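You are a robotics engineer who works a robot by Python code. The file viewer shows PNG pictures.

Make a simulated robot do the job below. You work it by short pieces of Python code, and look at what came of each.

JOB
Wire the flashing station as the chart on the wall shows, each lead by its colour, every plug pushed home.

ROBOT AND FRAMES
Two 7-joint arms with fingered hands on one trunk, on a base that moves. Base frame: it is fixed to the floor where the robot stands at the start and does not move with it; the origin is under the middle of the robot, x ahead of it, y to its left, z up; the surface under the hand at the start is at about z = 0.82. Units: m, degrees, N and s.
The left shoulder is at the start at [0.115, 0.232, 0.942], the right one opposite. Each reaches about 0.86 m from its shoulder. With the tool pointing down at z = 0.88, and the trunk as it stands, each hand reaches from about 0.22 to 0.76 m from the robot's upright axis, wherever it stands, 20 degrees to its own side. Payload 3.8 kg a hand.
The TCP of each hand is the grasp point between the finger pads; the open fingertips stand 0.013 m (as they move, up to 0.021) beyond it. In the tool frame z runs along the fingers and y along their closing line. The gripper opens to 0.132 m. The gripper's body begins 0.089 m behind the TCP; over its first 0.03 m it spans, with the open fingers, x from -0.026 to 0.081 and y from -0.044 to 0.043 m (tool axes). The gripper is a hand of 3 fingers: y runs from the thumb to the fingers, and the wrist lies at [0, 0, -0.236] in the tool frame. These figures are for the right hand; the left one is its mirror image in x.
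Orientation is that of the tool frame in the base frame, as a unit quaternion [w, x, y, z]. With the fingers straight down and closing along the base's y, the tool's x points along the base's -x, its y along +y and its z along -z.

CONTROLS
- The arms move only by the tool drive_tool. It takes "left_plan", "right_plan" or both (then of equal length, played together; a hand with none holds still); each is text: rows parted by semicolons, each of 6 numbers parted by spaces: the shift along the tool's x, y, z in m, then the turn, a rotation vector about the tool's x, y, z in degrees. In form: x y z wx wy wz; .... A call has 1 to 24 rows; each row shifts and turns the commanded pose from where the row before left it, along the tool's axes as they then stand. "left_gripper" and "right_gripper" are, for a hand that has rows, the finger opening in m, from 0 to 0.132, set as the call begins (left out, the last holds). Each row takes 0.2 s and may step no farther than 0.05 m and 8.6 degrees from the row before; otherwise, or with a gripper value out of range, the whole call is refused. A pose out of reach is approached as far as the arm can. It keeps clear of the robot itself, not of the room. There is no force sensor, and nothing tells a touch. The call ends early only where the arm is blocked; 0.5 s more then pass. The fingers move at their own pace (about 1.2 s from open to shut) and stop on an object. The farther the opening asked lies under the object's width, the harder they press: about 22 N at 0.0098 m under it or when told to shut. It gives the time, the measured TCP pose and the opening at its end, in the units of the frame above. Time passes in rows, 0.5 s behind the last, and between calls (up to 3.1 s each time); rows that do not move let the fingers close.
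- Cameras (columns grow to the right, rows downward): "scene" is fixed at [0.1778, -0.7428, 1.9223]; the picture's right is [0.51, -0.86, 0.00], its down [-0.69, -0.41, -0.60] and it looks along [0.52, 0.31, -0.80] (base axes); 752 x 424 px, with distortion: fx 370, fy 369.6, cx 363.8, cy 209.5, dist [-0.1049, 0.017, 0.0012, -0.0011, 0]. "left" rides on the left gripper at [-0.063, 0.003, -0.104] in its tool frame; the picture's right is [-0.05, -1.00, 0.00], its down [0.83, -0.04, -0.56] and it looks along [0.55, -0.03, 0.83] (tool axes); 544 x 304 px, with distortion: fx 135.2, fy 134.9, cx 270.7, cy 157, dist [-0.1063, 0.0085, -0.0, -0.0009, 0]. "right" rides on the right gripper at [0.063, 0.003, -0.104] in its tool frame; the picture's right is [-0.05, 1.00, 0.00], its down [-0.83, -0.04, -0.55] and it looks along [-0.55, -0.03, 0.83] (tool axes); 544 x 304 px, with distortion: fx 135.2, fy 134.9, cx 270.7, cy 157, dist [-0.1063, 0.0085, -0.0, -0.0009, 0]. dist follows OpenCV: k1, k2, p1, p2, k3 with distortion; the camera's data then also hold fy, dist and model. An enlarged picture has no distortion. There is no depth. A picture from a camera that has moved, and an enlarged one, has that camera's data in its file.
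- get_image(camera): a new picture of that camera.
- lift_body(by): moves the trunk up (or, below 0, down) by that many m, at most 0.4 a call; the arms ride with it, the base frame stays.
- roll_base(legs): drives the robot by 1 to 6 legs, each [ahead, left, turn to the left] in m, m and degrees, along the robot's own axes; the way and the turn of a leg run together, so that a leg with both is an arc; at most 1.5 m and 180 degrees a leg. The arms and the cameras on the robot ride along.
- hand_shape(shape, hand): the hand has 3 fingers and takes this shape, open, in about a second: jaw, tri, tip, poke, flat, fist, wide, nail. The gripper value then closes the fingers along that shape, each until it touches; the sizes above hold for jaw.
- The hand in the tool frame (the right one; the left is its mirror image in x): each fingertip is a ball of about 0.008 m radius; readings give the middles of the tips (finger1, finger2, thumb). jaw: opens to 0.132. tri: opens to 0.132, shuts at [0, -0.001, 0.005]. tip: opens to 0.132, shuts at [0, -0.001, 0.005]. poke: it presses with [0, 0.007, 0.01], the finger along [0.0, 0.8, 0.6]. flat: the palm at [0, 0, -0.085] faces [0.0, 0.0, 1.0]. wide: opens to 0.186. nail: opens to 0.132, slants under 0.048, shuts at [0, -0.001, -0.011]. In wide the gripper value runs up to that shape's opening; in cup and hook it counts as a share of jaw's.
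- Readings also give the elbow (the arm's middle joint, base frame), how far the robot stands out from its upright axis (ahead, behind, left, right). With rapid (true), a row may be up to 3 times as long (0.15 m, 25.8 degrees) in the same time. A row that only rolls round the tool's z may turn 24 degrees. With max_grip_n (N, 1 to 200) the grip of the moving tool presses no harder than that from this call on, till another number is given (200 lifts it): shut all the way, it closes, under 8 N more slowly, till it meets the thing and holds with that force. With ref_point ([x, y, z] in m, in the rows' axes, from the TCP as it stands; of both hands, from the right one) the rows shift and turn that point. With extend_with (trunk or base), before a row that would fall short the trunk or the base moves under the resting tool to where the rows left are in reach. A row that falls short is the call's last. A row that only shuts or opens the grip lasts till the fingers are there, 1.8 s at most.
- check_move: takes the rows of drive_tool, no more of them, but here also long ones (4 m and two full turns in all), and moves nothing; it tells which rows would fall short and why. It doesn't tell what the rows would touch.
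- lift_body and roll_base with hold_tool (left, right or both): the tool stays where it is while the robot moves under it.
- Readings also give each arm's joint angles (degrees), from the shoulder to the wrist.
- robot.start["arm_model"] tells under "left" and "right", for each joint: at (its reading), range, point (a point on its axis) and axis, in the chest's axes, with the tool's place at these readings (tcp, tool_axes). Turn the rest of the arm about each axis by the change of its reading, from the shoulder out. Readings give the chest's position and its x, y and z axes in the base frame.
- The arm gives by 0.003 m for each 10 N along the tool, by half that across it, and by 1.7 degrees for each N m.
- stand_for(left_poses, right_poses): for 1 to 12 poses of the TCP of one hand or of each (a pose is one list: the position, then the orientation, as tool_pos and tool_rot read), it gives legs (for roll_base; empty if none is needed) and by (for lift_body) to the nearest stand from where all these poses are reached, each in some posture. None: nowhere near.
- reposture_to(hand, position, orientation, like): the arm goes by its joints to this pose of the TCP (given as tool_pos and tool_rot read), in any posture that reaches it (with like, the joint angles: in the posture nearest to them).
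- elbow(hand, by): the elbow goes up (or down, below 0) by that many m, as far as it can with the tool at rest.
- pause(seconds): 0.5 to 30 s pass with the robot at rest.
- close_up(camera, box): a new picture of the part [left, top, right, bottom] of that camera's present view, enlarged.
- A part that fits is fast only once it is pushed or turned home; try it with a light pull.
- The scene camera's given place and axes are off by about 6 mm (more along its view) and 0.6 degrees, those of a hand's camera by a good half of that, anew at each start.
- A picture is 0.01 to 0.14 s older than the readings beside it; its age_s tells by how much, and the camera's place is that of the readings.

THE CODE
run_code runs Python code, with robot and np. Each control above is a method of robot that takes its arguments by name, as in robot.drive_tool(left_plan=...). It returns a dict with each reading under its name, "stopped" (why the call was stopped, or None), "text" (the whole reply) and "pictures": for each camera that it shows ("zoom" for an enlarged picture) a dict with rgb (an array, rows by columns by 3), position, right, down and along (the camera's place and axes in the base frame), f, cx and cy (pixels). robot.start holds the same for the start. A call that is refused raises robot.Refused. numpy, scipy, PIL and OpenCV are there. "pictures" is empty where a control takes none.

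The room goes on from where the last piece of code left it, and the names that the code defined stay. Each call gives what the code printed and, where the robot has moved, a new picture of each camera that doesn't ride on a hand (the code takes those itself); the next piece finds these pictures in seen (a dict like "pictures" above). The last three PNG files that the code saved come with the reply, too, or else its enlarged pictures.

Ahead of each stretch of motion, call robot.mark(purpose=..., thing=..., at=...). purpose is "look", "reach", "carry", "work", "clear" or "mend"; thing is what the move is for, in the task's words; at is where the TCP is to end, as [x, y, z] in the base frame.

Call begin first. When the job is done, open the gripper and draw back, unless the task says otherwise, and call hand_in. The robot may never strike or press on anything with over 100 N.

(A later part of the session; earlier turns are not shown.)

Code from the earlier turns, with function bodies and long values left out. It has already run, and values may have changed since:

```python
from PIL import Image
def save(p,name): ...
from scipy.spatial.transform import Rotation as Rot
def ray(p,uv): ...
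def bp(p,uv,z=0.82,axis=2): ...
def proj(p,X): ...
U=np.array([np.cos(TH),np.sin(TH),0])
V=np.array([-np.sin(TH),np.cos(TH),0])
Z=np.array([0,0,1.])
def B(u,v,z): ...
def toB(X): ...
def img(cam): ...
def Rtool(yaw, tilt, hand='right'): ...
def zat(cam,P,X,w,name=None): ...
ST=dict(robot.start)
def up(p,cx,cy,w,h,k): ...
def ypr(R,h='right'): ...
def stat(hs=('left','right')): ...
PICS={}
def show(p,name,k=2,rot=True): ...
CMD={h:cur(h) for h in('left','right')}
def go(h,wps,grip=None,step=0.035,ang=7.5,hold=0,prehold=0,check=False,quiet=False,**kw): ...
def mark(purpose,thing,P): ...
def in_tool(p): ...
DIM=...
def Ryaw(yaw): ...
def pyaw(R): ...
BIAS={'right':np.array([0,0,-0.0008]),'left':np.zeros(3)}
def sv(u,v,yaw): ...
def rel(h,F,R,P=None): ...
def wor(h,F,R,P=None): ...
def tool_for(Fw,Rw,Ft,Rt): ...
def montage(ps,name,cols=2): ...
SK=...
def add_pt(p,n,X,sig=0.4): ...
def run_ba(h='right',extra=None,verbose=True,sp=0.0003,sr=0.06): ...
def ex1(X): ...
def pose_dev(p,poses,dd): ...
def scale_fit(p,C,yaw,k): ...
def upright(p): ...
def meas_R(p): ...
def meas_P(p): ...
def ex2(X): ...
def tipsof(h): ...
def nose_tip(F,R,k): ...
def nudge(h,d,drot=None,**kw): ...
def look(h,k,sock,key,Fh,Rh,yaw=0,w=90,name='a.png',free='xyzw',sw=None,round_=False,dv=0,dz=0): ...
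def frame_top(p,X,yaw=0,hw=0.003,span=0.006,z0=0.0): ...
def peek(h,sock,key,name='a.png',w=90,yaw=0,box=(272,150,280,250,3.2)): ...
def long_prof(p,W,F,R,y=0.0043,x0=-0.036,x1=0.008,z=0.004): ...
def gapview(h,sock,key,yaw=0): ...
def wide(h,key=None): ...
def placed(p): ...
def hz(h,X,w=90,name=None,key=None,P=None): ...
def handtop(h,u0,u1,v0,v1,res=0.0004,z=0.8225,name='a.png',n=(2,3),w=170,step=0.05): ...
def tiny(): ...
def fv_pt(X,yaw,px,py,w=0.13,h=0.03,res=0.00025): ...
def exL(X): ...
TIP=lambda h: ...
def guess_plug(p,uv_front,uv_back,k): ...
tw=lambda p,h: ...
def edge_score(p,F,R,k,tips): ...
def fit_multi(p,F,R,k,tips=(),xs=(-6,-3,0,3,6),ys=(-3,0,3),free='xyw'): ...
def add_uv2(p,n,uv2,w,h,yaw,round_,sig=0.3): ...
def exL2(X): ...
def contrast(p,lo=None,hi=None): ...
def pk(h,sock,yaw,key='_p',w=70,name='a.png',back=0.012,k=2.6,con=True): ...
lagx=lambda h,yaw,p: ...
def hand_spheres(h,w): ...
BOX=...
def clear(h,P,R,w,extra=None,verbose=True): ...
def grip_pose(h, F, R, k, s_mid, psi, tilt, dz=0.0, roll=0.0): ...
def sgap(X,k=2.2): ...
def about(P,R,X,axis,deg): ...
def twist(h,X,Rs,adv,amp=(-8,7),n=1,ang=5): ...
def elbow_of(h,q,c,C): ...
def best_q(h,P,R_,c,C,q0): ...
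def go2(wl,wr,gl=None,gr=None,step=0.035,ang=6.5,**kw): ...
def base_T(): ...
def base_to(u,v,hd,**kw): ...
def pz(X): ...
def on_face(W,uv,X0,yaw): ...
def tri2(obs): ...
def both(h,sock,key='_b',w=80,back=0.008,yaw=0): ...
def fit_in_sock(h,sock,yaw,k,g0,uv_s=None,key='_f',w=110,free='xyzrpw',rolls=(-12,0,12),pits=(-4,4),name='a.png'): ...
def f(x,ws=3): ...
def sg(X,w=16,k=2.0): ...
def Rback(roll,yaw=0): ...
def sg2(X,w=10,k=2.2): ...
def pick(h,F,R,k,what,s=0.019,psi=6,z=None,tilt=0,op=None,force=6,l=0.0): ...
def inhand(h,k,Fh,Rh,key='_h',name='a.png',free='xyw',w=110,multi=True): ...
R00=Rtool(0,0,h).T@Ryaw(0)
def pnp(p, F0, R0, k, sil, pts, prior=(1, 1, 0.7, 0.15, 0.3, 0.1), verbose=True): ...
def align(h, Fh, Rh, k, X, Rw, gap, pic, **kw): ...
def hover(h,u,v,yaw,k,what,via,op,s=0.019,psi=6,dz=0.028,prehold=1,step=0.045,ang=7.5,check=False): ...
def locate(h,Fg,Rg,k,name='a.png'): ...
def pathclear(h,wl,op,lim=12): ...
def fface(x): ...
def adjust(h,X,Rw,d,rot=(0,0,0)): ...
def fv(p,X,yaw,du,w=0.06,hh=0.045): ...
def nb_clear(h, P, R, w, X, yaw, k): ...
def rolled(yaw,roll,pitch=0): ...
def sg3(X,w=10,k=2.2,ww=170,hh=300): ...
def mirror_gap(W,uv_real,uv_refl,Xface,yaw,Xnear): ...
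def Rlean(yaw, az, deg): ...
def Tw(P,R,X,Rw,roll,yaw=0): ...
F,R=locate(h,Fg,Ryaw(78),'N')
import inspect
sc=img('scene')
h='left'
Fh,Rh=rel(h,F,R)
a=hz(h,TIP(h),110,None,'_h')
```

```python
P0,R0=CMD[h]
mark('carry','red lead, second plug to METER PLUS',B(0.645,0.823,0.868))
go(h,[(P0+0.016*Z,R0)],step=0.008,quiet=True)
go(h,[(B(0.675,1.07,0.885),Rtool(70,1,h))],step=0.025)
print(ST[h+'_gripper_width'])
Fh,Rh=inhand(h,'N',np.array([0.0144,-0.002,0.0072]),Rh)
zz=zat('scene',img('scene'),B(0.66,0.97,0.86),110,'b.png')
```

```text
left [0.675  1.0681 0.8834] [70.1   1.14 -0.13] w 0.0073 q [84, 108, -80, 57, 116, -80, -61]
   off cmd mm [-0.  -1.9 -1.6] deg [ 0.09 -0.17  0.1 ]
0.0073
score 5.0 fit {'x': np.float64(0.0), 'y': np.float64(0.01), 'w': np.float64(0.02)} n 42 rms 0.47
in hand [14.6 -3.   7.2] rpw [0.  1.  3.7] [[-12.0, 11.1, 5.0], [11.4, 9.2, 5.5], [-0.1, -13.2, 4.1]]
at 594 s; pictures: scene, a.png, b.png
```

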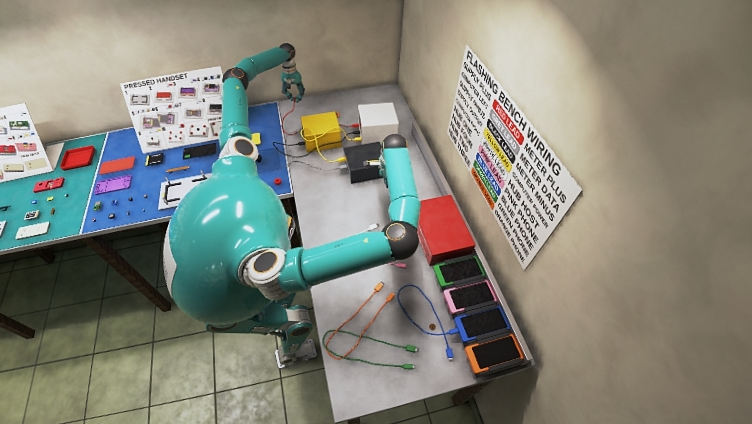

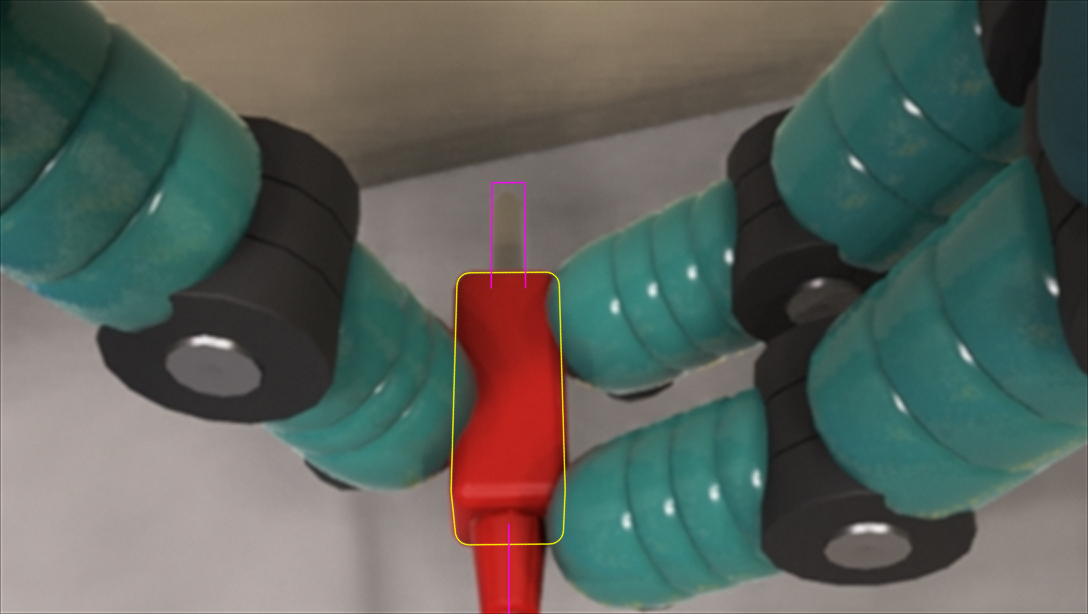

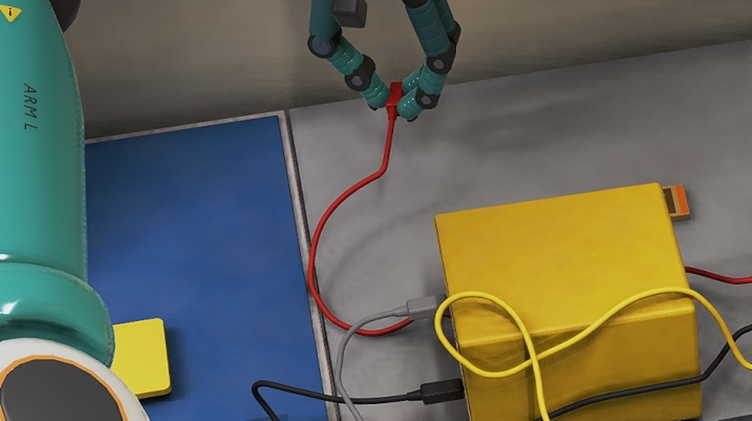

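```python
Rm=Ryaw(-0.8);SK['mP']=B(0.6797,0.8228,0.8611)
Pt,Rt=tool_for(SK['mP']-(0.0145+0.014)*Rm[:,0],Rm,Fh,Rh);print(toB(Pt),ypr(Rt,h))
wl=[(B(0.655,0.98,0.935),Rtool(45,1,h)),(B(0.640,0.885,0.94),Rtool(13,1,h)),(B(0.632,0.826,0.915),Rtool(-3,1,h)),(Pt-BIAS[h]+0.012*Z,Rt)]
go(h,wl,check=True)
go(h,wl,step=0.03,ang=6)
print(ST[h+'_gripper_width'])
Fh,Rh=inhand(h,'N',Fh,Rh)
zz=zat('scene',img('scene'),B(0.62,0.87,0.86),110,'b.png')
```

```text
[0.63630247 0.82137501 0.86804759] [-4.4969582  1.        -0.       ]
13 every row is in reach
left fingertips at the last pose, as now bent (base frame): [[1.016, 0.124, 0.874], [1.033, 0.106, 0.875], [1.042, 0.13, 0.875]]
left [0.6366 0.8227 0.8796] [-4.56  0.92 -0.08] w 0.0064 q [94, 133, -82, 125, 107, -70, -91]
   off cmd mm [ 1.3  1.2 -1.9] deg [-0.07  0.08 -0.06]
0.0064
score 5.0 fit {'x': np.float64(0.01), 'y': np.float64(-0.0), 'w': np.float64(-0.01)} n 43 rms 0.46
in hand [14.9 -3.1  7.2] rpw [0.  1.  4.5] [[-12.0, 11.1, 5.0], [11.4, 9.2, 5.5], [-0.1, -13.2, 4.1]]
at 604 s; pictures: scene, a.png, b.png
```

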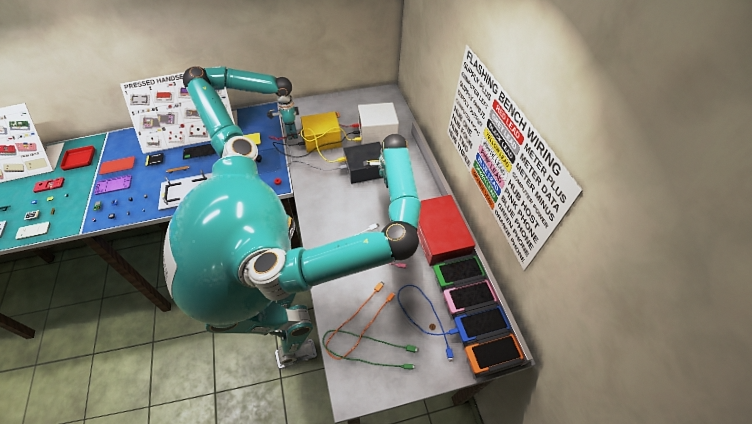

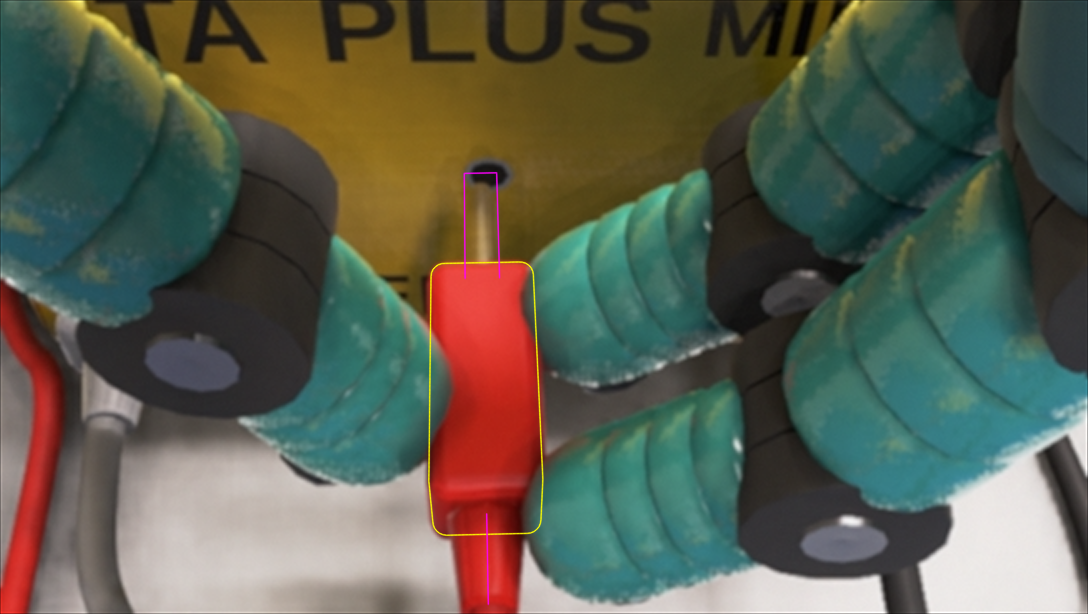

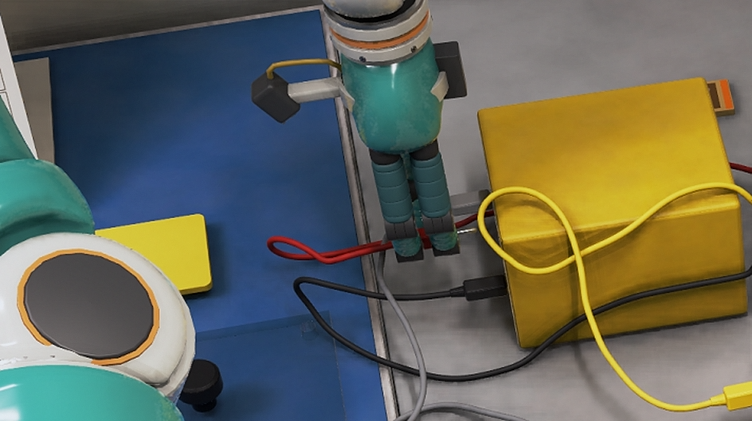

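```python
a=hz(h,TIP(h),80,None,'_h');W=placed(a);T=in_tool(a)
show(a,'a.png',rot=False)
Fw,Rw_=wor(h,Fh,Rh,a['cmd'])
print('pin tip',toB(nose_tip(Fw,Rw_,'N')).round(4))
print('sock px',proj(W,SK['mP']),'apex px',proj(T,Fh+Rh@np.array([.0143,0,.0007])),'relief',proj(T,Fh+Rh@np.array([-.0352,0,0])))
zs=zat('scene',img('scene'),Fw,30,'b.png');print(proj(zs,nose_tip(Fw,Rw_,'N')),proj(zs,SK['mP']))
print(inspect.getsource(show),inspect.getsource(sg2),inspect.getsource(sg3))
```

```text
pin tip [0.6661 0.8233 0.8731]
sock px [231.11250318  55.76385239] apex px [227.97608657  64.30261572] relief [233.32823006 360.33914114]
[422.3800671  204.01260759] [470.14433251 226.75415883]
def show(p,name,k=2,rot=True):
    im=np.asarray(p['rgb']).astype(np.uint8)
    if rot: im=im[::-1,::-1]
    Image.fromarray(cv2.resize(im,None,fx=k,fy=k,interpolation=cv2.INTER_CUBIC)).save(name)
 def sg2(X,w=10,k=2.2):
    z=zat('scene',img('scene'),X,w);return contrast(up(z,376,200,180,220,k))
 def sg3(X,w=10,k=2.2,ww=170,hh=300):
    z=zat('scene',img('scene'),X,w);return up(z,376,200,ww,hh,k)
at 608 s; pictures: a.png, b.png
```

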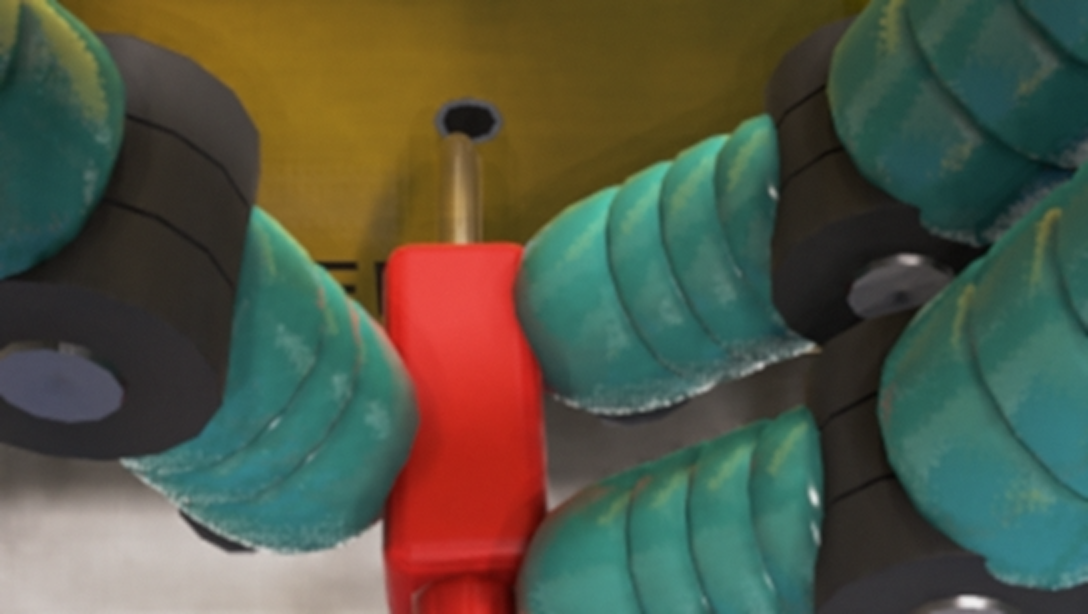

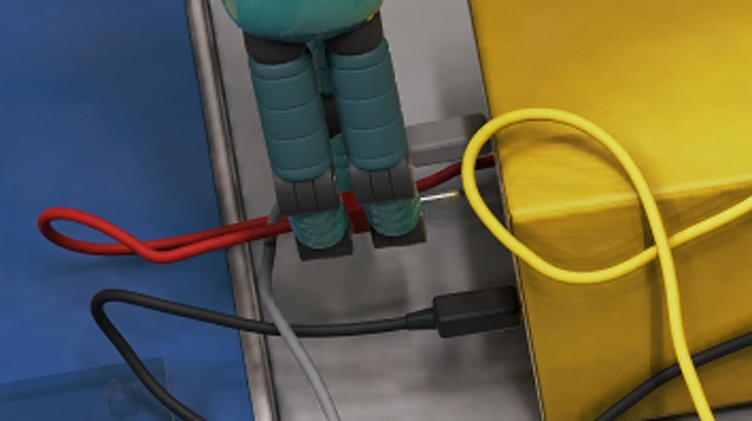

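```python
sil=np.array([(386,330),(385,540),(546,470),(546,500),(430,244),(490,244)])/2
F1,R1=pnp(T,Fh,Rh,'N',sil,[((14.3,0,0.7),(459/2,133/2))])
print((F1*1e3).round(1),Rot.from_matrix(R00.T@R1).as_rotvec(degrees=True).round(1))
X=on_face(W,(468.5/2,120.5/2),SK['mP'],-0.8);print(toB(X).round(4))
for du in(-2,0,2):print(du,toB(on_face(W,(468.5/2,120.5/2),SK['mP']+du*1e-3*U,-0.8)).round(4))
w_=wide(h);show(w_,'a.png',rot=False)
im=fv(placed(hz(h,SK['mP']+0.01*Z,130,None,'_f')),SK['mP']+0.01*Z,-0.8,0);im2=None
print(type(im));
try: montage([im],'b.png')
except Exception as e: print(e)
```

```text
pnp [-1.5 -0.2  1.5  0.   1.5  0.1] rms 0.5
[13.4 -2.8  5.7] [0.  2.5 4.6]
[0.6797 0.8223 0.86  ]
-2 [0.6777 0.8223 0.8621]
0 [0.6797 0.8223 0.86  ]
2 [0.6817 0.8222 0.8578]
<class 'numpy.ndarray'>
at 611 s; pictures: a.png, b.png
```

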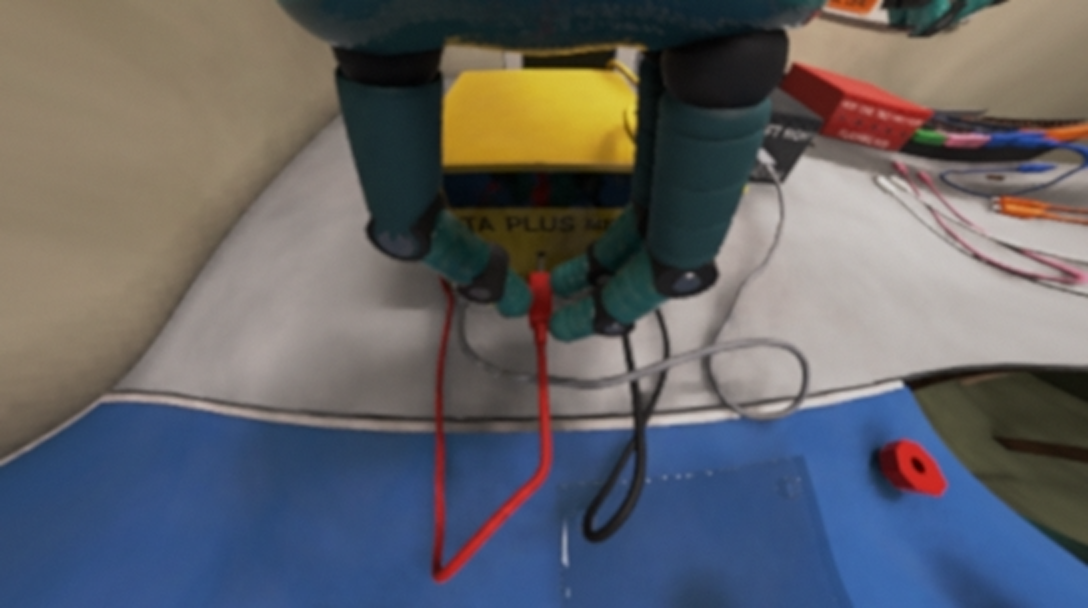

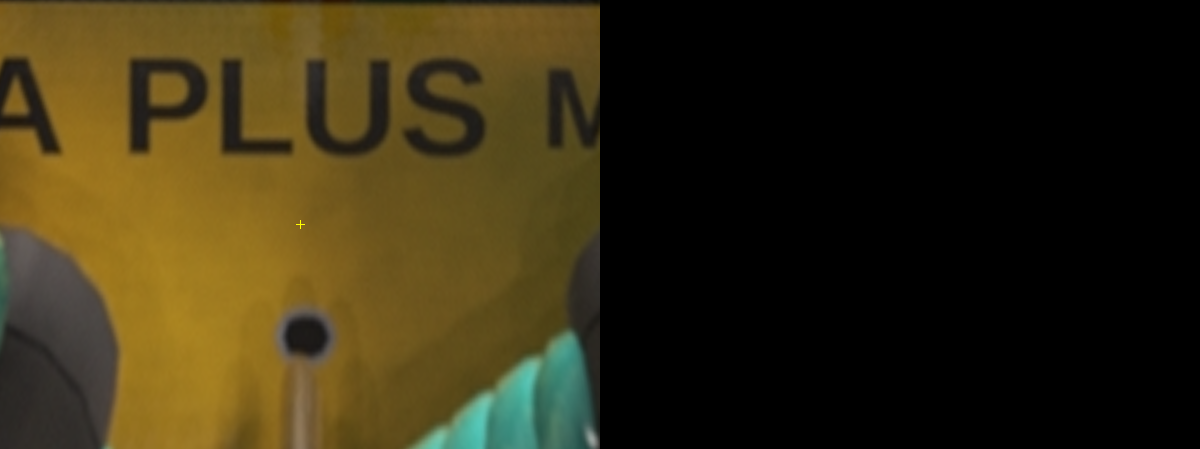

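```python
Fh,Rh=(Fh+F1)/2,Rot.from_rotvec(0.6*Rot.from_matrix(R1@Rh.T).as_rotvec()).as_matrix()@Rh
SK['mP']=B(0.6795,0.8223,0.8603)
mark('work','red lead, second plug into METER PLUS',SK['mP']-0.014*U+0.007*Z)
align(h,Fh,Rh,'N',SK['mP'],Rm,0.003,a)
b=both(h,'mP',yaw=-0.8)
```

```text
move [ 11.1  -0.3 -13.8] [ 0.  -0.8 -0.9] {'meter': (np.float64(-3.3), [12.0, 13.0, -11.0])}
left [0.6476 0.8208 0.8648] [-5.42  1.8   0.22] w 0.0063 q [93, 131, -83, 124, 105, -67, -90]
   off cmd mm [ 1.2 -0.3 -3. ] deg [ 0.13  0.03 -0.04]
lag -0.0 [-0.1  1.1 -0.6] [[-12.0, 11.1, 5.0], [11.4, 9.2, 5.5], [-0.1, -13.2, 4.1]]
at 616 s; pictures: scene, a.png
```

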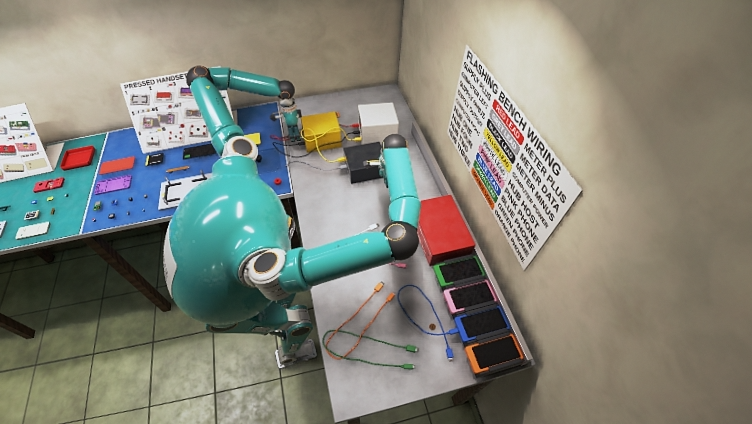

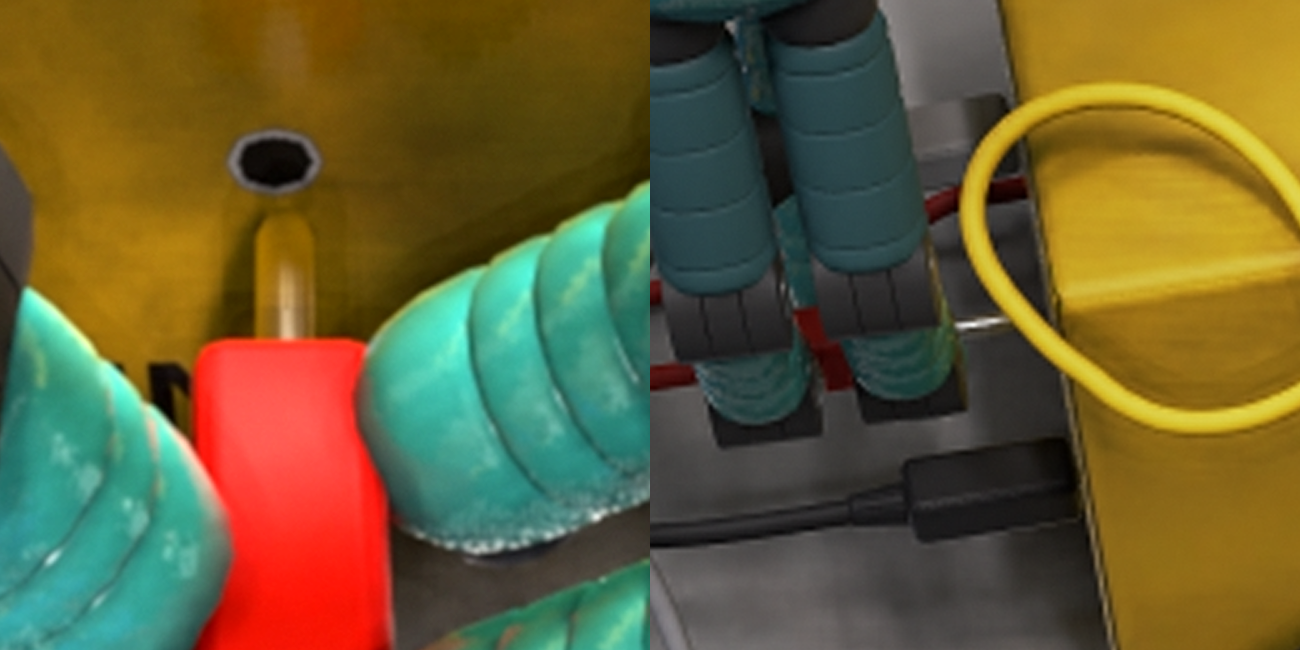

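```python
go(h,[adjust(h,SK['mP'],Rm,(2.8,0.5,0.2))],step=0.01)
b=both(h,'mP',yaw=-0.8)
a=hz(h,SK['mP']-0.002*U,30,None,'_z');Image.fromarray(contrast(up(a,272,150,400,300,2))).save('b.png')
```

```text
left [0.6515 0.822  0.866 ] [-5.42  1.8   0.22] w 0.0064 q [93, 130, -83, 124, 105, -67, -90]
   off cmd mm [ 2.3  0.5 -2. ] deg [ 0.13  0.03 -0.04]
lag -0.9 [0.6 0.5 0.7] [[-12.0, 11.1, 5.0], [11.4, 9.2, 5.5], [-0.1, -13.2, 4.1]]
Traceback (most recent call last):
  File "code233", line 3, in <module>
    a=hz(h,SK['mP']-0.002*U,30,None,'_z');Image.fromarray(contrast(up(a,272,150,400,300,2))).save('b.png')
                                          ~~~~~~~~~~~~~~~^^^^^^^^^^^^^^^^^^^^^^^^^^^^^^^^^^^
AttributeError: 'dict' object has no attribute '__array_interface__'
at 623 s; pictures: scene, a.png
```

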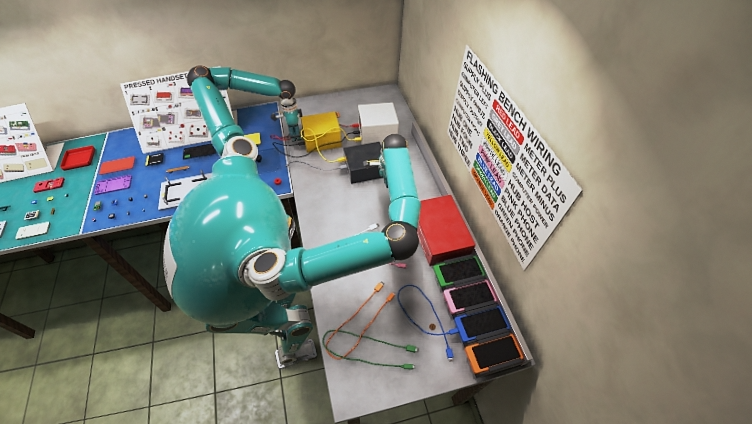

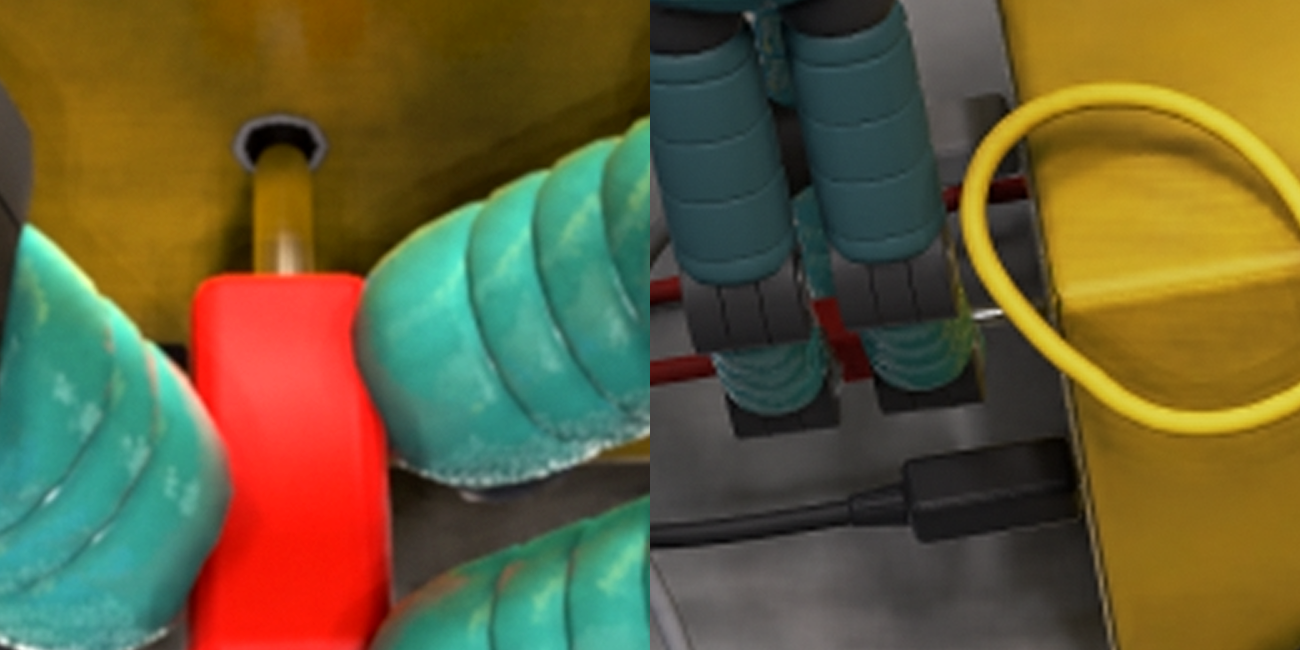

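```python
a=PICS['_z'];i1=contrast(up(a,272,150,300,300,2.2))
zs=zat('scene',img('scene'),SK['mP']+0.008*U+0.005*V,10);i2=contrast(up(zs,376,210,330,330,2))
montage([i1,i2],'a.png')
print(toB(np.array([0.1778,-0.7428,1.9223])))
```

```text
[ 0.6544241  -0.39381947  1.9223    ]
at 625 s; pictures: a.png
```

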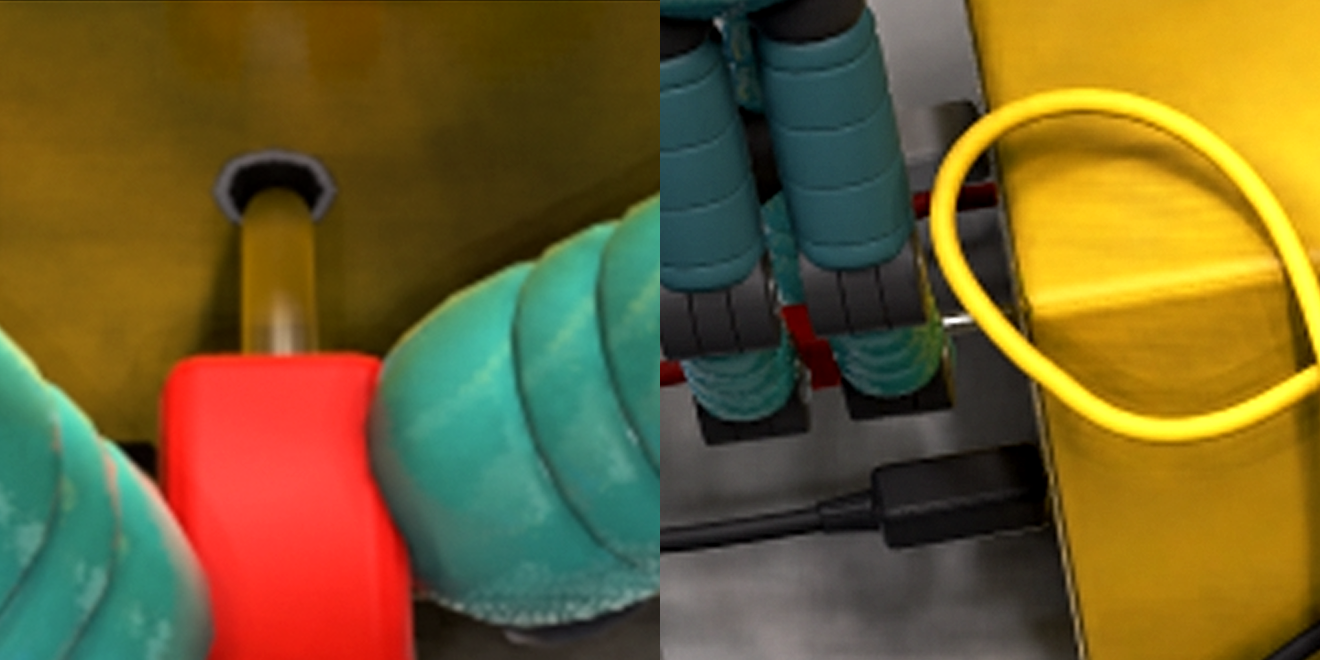

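```python
def sb(p,uv,v):
    o,d=ray(p,uv);return toB(o+d*((v-o@V)/(d@V))) if False else toB(o+d*(((B(0,v,0)-o)@V)/(d@V)))
P_,R_=PICS['_z']['cmd'];Pm=meas_P(PICS['_z']);print(toB(P_),toB(Pm))
for t in ST[h+'_fingertips']:print('tip',toB(Pm+R_@np.array(t)).round(4))
o=np.array([660,0])
print('blk rear top near',sb(i2,np.array([880,505])-o,0.780-0.005+0.005),'far',sb(i2,np.array([872,468])-o,0.780+0.005+0.005))
print('front finger',sb(i2,np.array([891,345])-o,0.812+0.005),'rear',sb(i2,np.array([741,365])-o,0.812+0.005))
print('pin',sb(i2,np.array([958,321])-o,0.822+0.005))
print('face edge',sb(i2,np.array([1040,450])-o,0.785+0.005+0.0))
```

```text
[0.65021509 0.82138681 0.86645614] [0.65086387 0.82188701 0.86717371]
tip [0.6381 0.812  0.8617]
tip [0.6615 0.8117 0.862 ]
tip [0.6521 0.835  0.8631]
blk rear top near [0.66354424 0.78       0.86462299] far [0.66347038 0.79       0.86353166]
front finger [0.6702902  0.817      0.86431388] rear [0.64631862 0.817      0.86522735]
pin [0.68168219 0.827      0.85828322]
face edge [0.69005573 0.79       0.86152939]
at 625 s; pictures: none, as the robot has not moved
```

```python
go(h,[adjust(h,SK['mP'],Rm,(1.6,0.0,-0.9))],step=0.01)
b=both(h,'mP',yaw=-0.8)
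```

```text
left [0.6513 0.8214 0.8657] [-5.32  1.7   0.17] w 0.0064 q [93, 130, -83, 124, 105, -67, -90]
   off cmd mm [ 0.5 -0.1 -1.4] deg [0.09 0.13 0.06]
lag 0.9 [-1.4 -1.   0. ] [[-12.0, 11.1, 5.0], [11.4, 9.2, 5.5], [-0.1, -13.2, 4.1]]
at 630 s; pictures: scene, a.png
```

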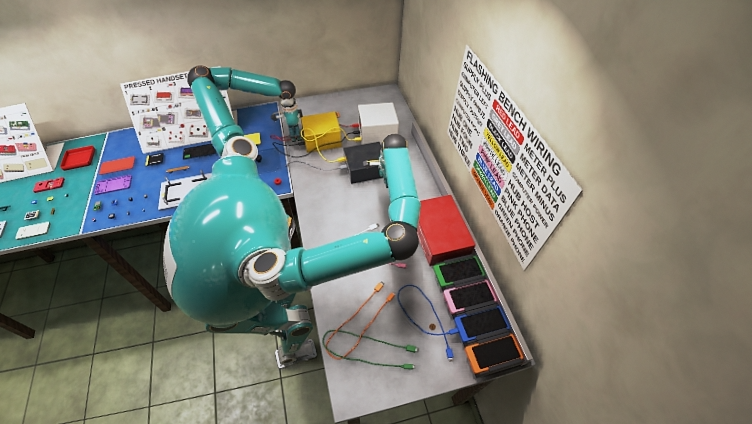

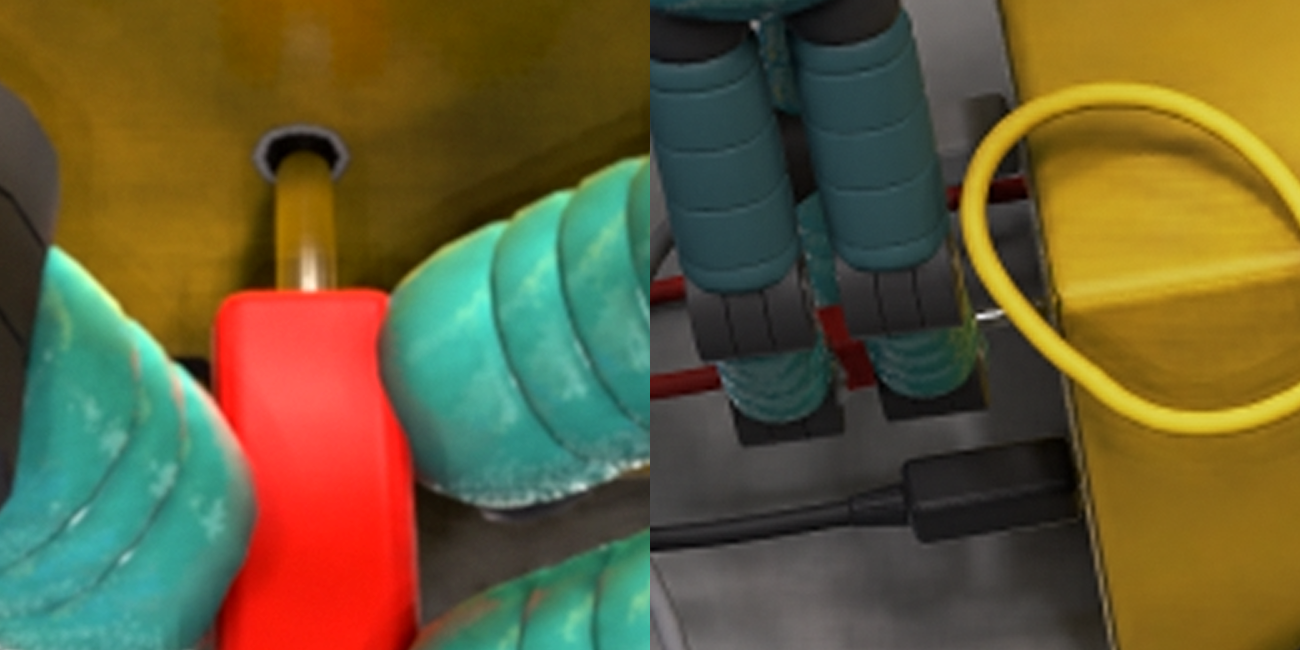

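```python
go(h,[adjust(h,SK['mP'],Rm,(0.3,0.2,1.1))],step=0.01,quiet=True)
go(h,[adjust(h,SK['mP'],Rm,(3.0,0,0))],step=0.0016)
b=both(h,'mP',yaw=-0.8)
```

```text
left [0.655  0.821  0.8661] [-5.32  1.7   0.17] w 0.0065 q [93, 129, -83, 124, 105, -68, -90]
   off cmd mm [ 0.9 -0.6 -2.1] deg [0.09 0.13 0.06]
lag 0.5 [-0.8 -0.   0.3] [[-12.0, 11.1, 5.0], [11.4, 9.2, 5.5], [-0.1, -13.2, 4.1]]
at 637 s; pictures: scene, a.png
```

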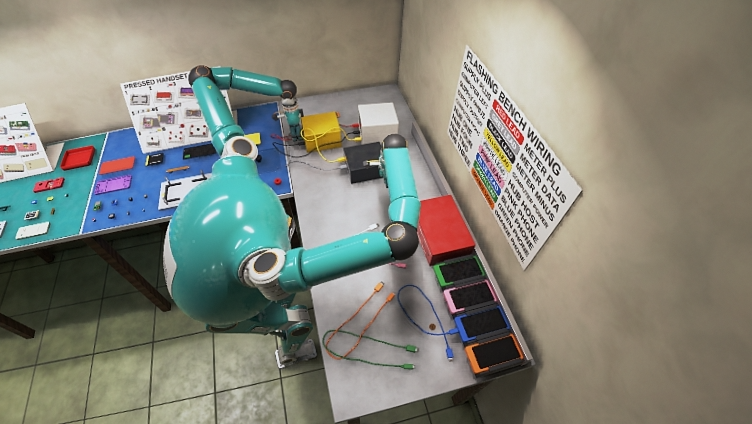

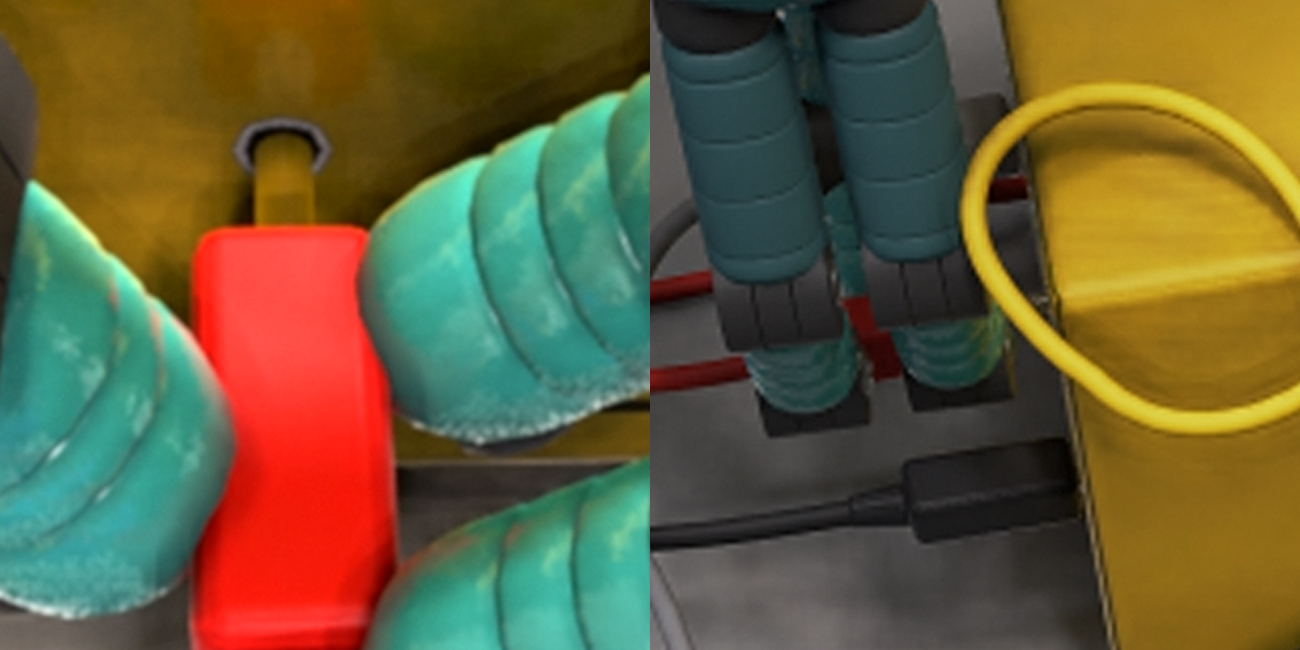

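```python
go(h,[adjust(h,SK['mP'],Rm,(5.6,0,0))],step=0.002)
b=both(h,'mP',yaw=-0.8)
zz=zat('scene',img('scene'),B(0.80,0.78,0.9),90,'b.png')
```

```text
left [0.6566 0.8214 0.8669] [-5.22  1.7   0.17] w 0.0068 q [93, 128, -82, 123, 105, -68, -89]
   off cmd mm [-3.1 -0.2 -1.3] deg [0.09 0.13 0.17]
lag 3.5 [-2.9  0.   0.4] [[-12.0, 11.1, 5.0], [11.4, 9.2, 5.5], [-0.1, -13.2, 4.1]]
at 644 s; pictures: scene, a.png, b.png
```

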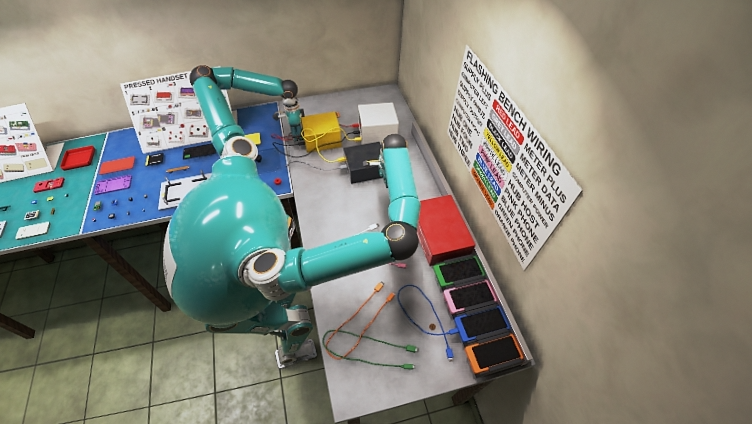

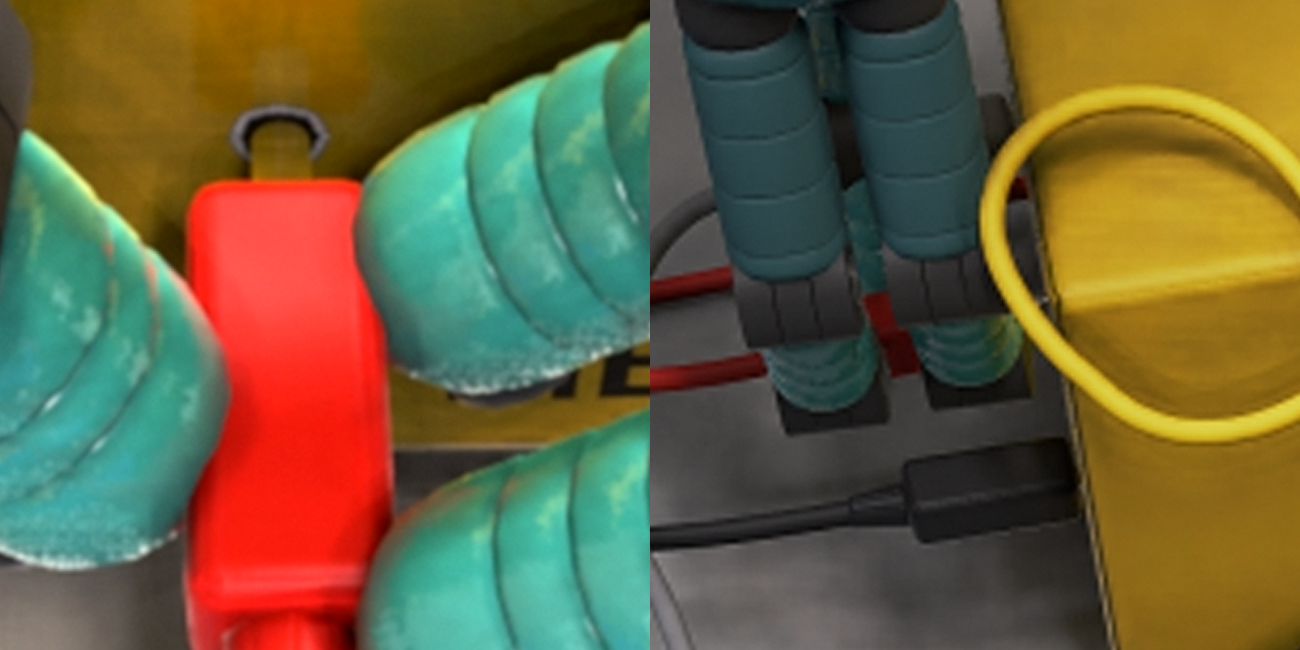

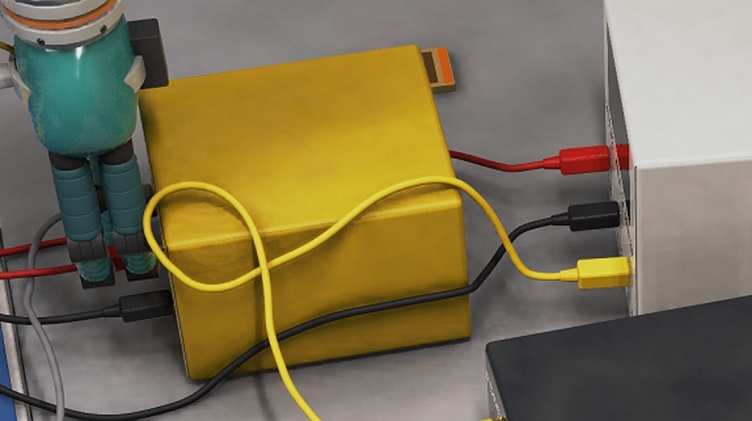

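```python
hr='right';Rb=Rback(48,-12);Pb=B(0.858,0.782,0.887)
wr=[(B(0.862,0.69,0.97),Rback(42,-11)),(B(0.860,0.768,0.935),Rb)]
pathclear(hr,wr,0.002,lim=6)
mark('reach','meter (steady it)',Pb)
go2([adjust(h,SK['mP'],Rm,(-1.5,0,-0.3))],wr,step=0.04)
r_=hz(hr,B(0.84,0.77,0.90),220,None,'_r');show(r_,'a.png',rot=False)
zz=zat('scene',img('scene'),B(0.83,0.76,0.9),70,'b.png')
```

```text
left [0.657  0.8213 0.8669] [-5.32  1.8   0.22] w 0.0069 q [95, 128, -84, 123, 104, -68, -89]
right [0.8576 0.7664 0.9338] [-1.168e+01 -1.000e-02  4.811e+01] w 0.0002 q [126, -5, -78, 42, 90, -40, 7]
at 651 s; pictures: scene, a.png, b.png
```

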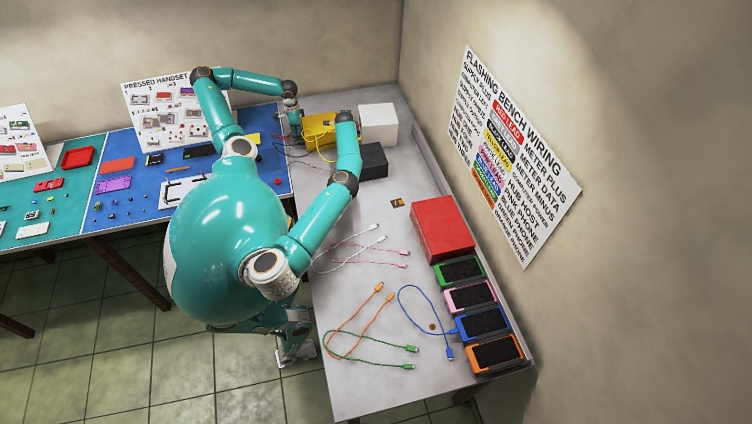

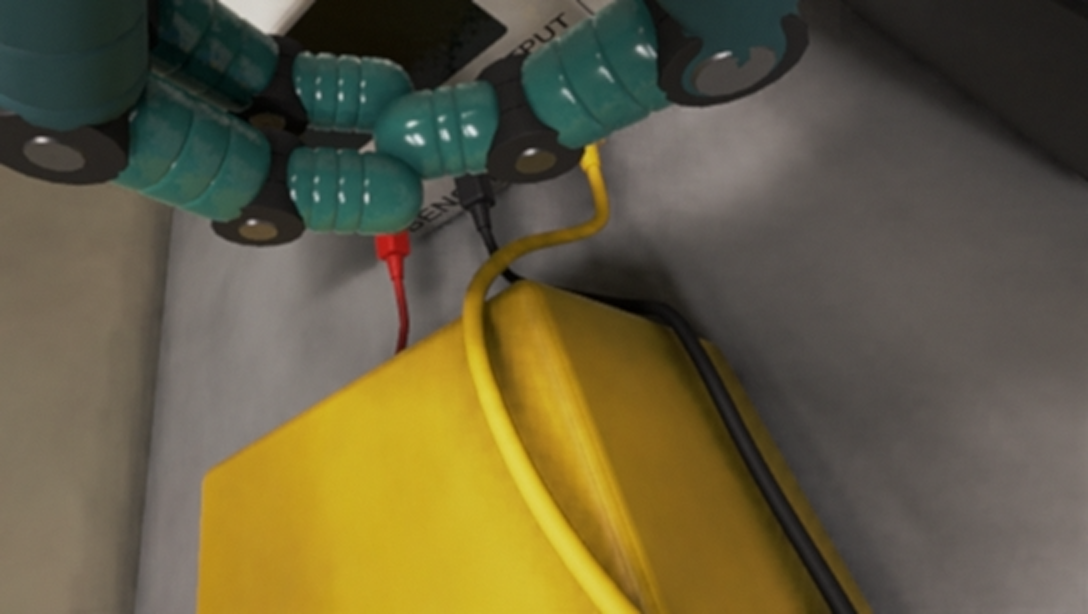

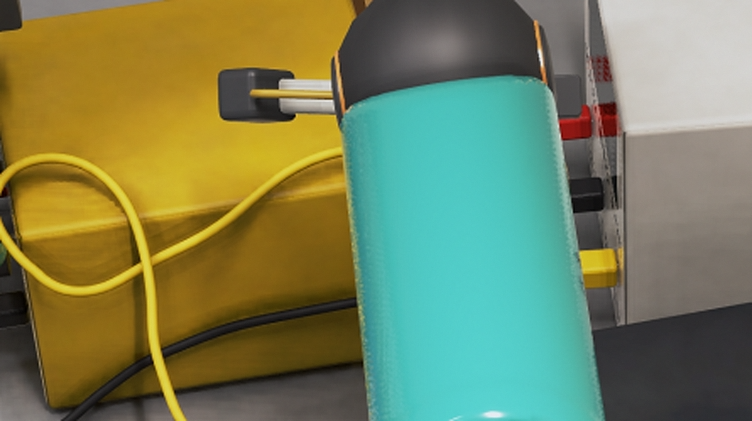

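```python
Wr=placed(r_)
for uv in[(528,279),(205,474),(400,352)]:print(toB(bp(Wr,np.array(uv)/2,0.914)).round(4))
for u in(0.858,0.854,0.851):print(u,clear(hr,B(u,0.782,0.887),Rb,0.002,verbose=False))
s=hand_spheres(hr,0.002);X=toB(B(0.851,0.782,0.887))+np.array([toB(x) -toB(np.zeros(3)) for x in s[:,:3]@Rb.T]);i=np.argsort(X[:,2]-s[:,3])[:4];print(X[i].round(3),s[i,3])
```

```text
[0.8325 0.7578 0.914 ]
[0.8347 0.8854 0.914 ]
[0.834  0.7952 0.914 ]
0.858 {'meter': (np.float64(6.7), [12.0, 21.0, -16.0]), 'computer': (np.float64(14.7), [0.0, -39.0, -83.0])}
0.854 {'meter': (np.float64(2.7), [12.0, 21.0, -16.0]), 'computer': (np.float64(14.7), [0.0, -39.0, -83.0])}
0.851 {'meter': (np.float64(-0.3), [12.0, 21.0, -16.0]), 'computer': (np.float64(14.7), [0.0, -39.0, -83.0])}
[[0.844 0.748 0.877]
 [0.844 0.748 0.877]
 [0.842 0.741 0.879]
 [0.841 0.735 0.88 ]] [0.0097  0.0097  0.01016 0.01062]
at 651 s; pictures: none, as the robot has not moved
```

```python
go(hr,[(B(0.860,0.782,0.905),Rb),(B(0.860,0.782,0.887),Rb)],step=0.02,quiet=True)
mark('work','meter (steady it)',B(0.852,0.782,0.887))
go(hr,[(B(0.8525,0.782,0.887),Rb)],step=0.004)
r_=hz(hr,B(0.84,0.77,0.90),160,None,'_r');show(r_,'b.png',rot=False)
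b=both(h,'mP',yaw=-0.8)
```

```text
right [0.8506 0.7811 0.886 ] [-11.58   0.3   48.07] w 0.0002 q [122, -12, -77, 34, 89, -37, 2]
   off cmd mm [-1.9 -0.9 -1. ] deg [ 0.04 -0.15  0.27]
lag 0.1 [ 0.6 -0.4  0.7] [[-12.0, 11.1, 5.0], [11.4, 9.2, 5.5], [-0.1, -13.2, 4.1]]
at 659 s; pictures: scene, b.png, a.png
```

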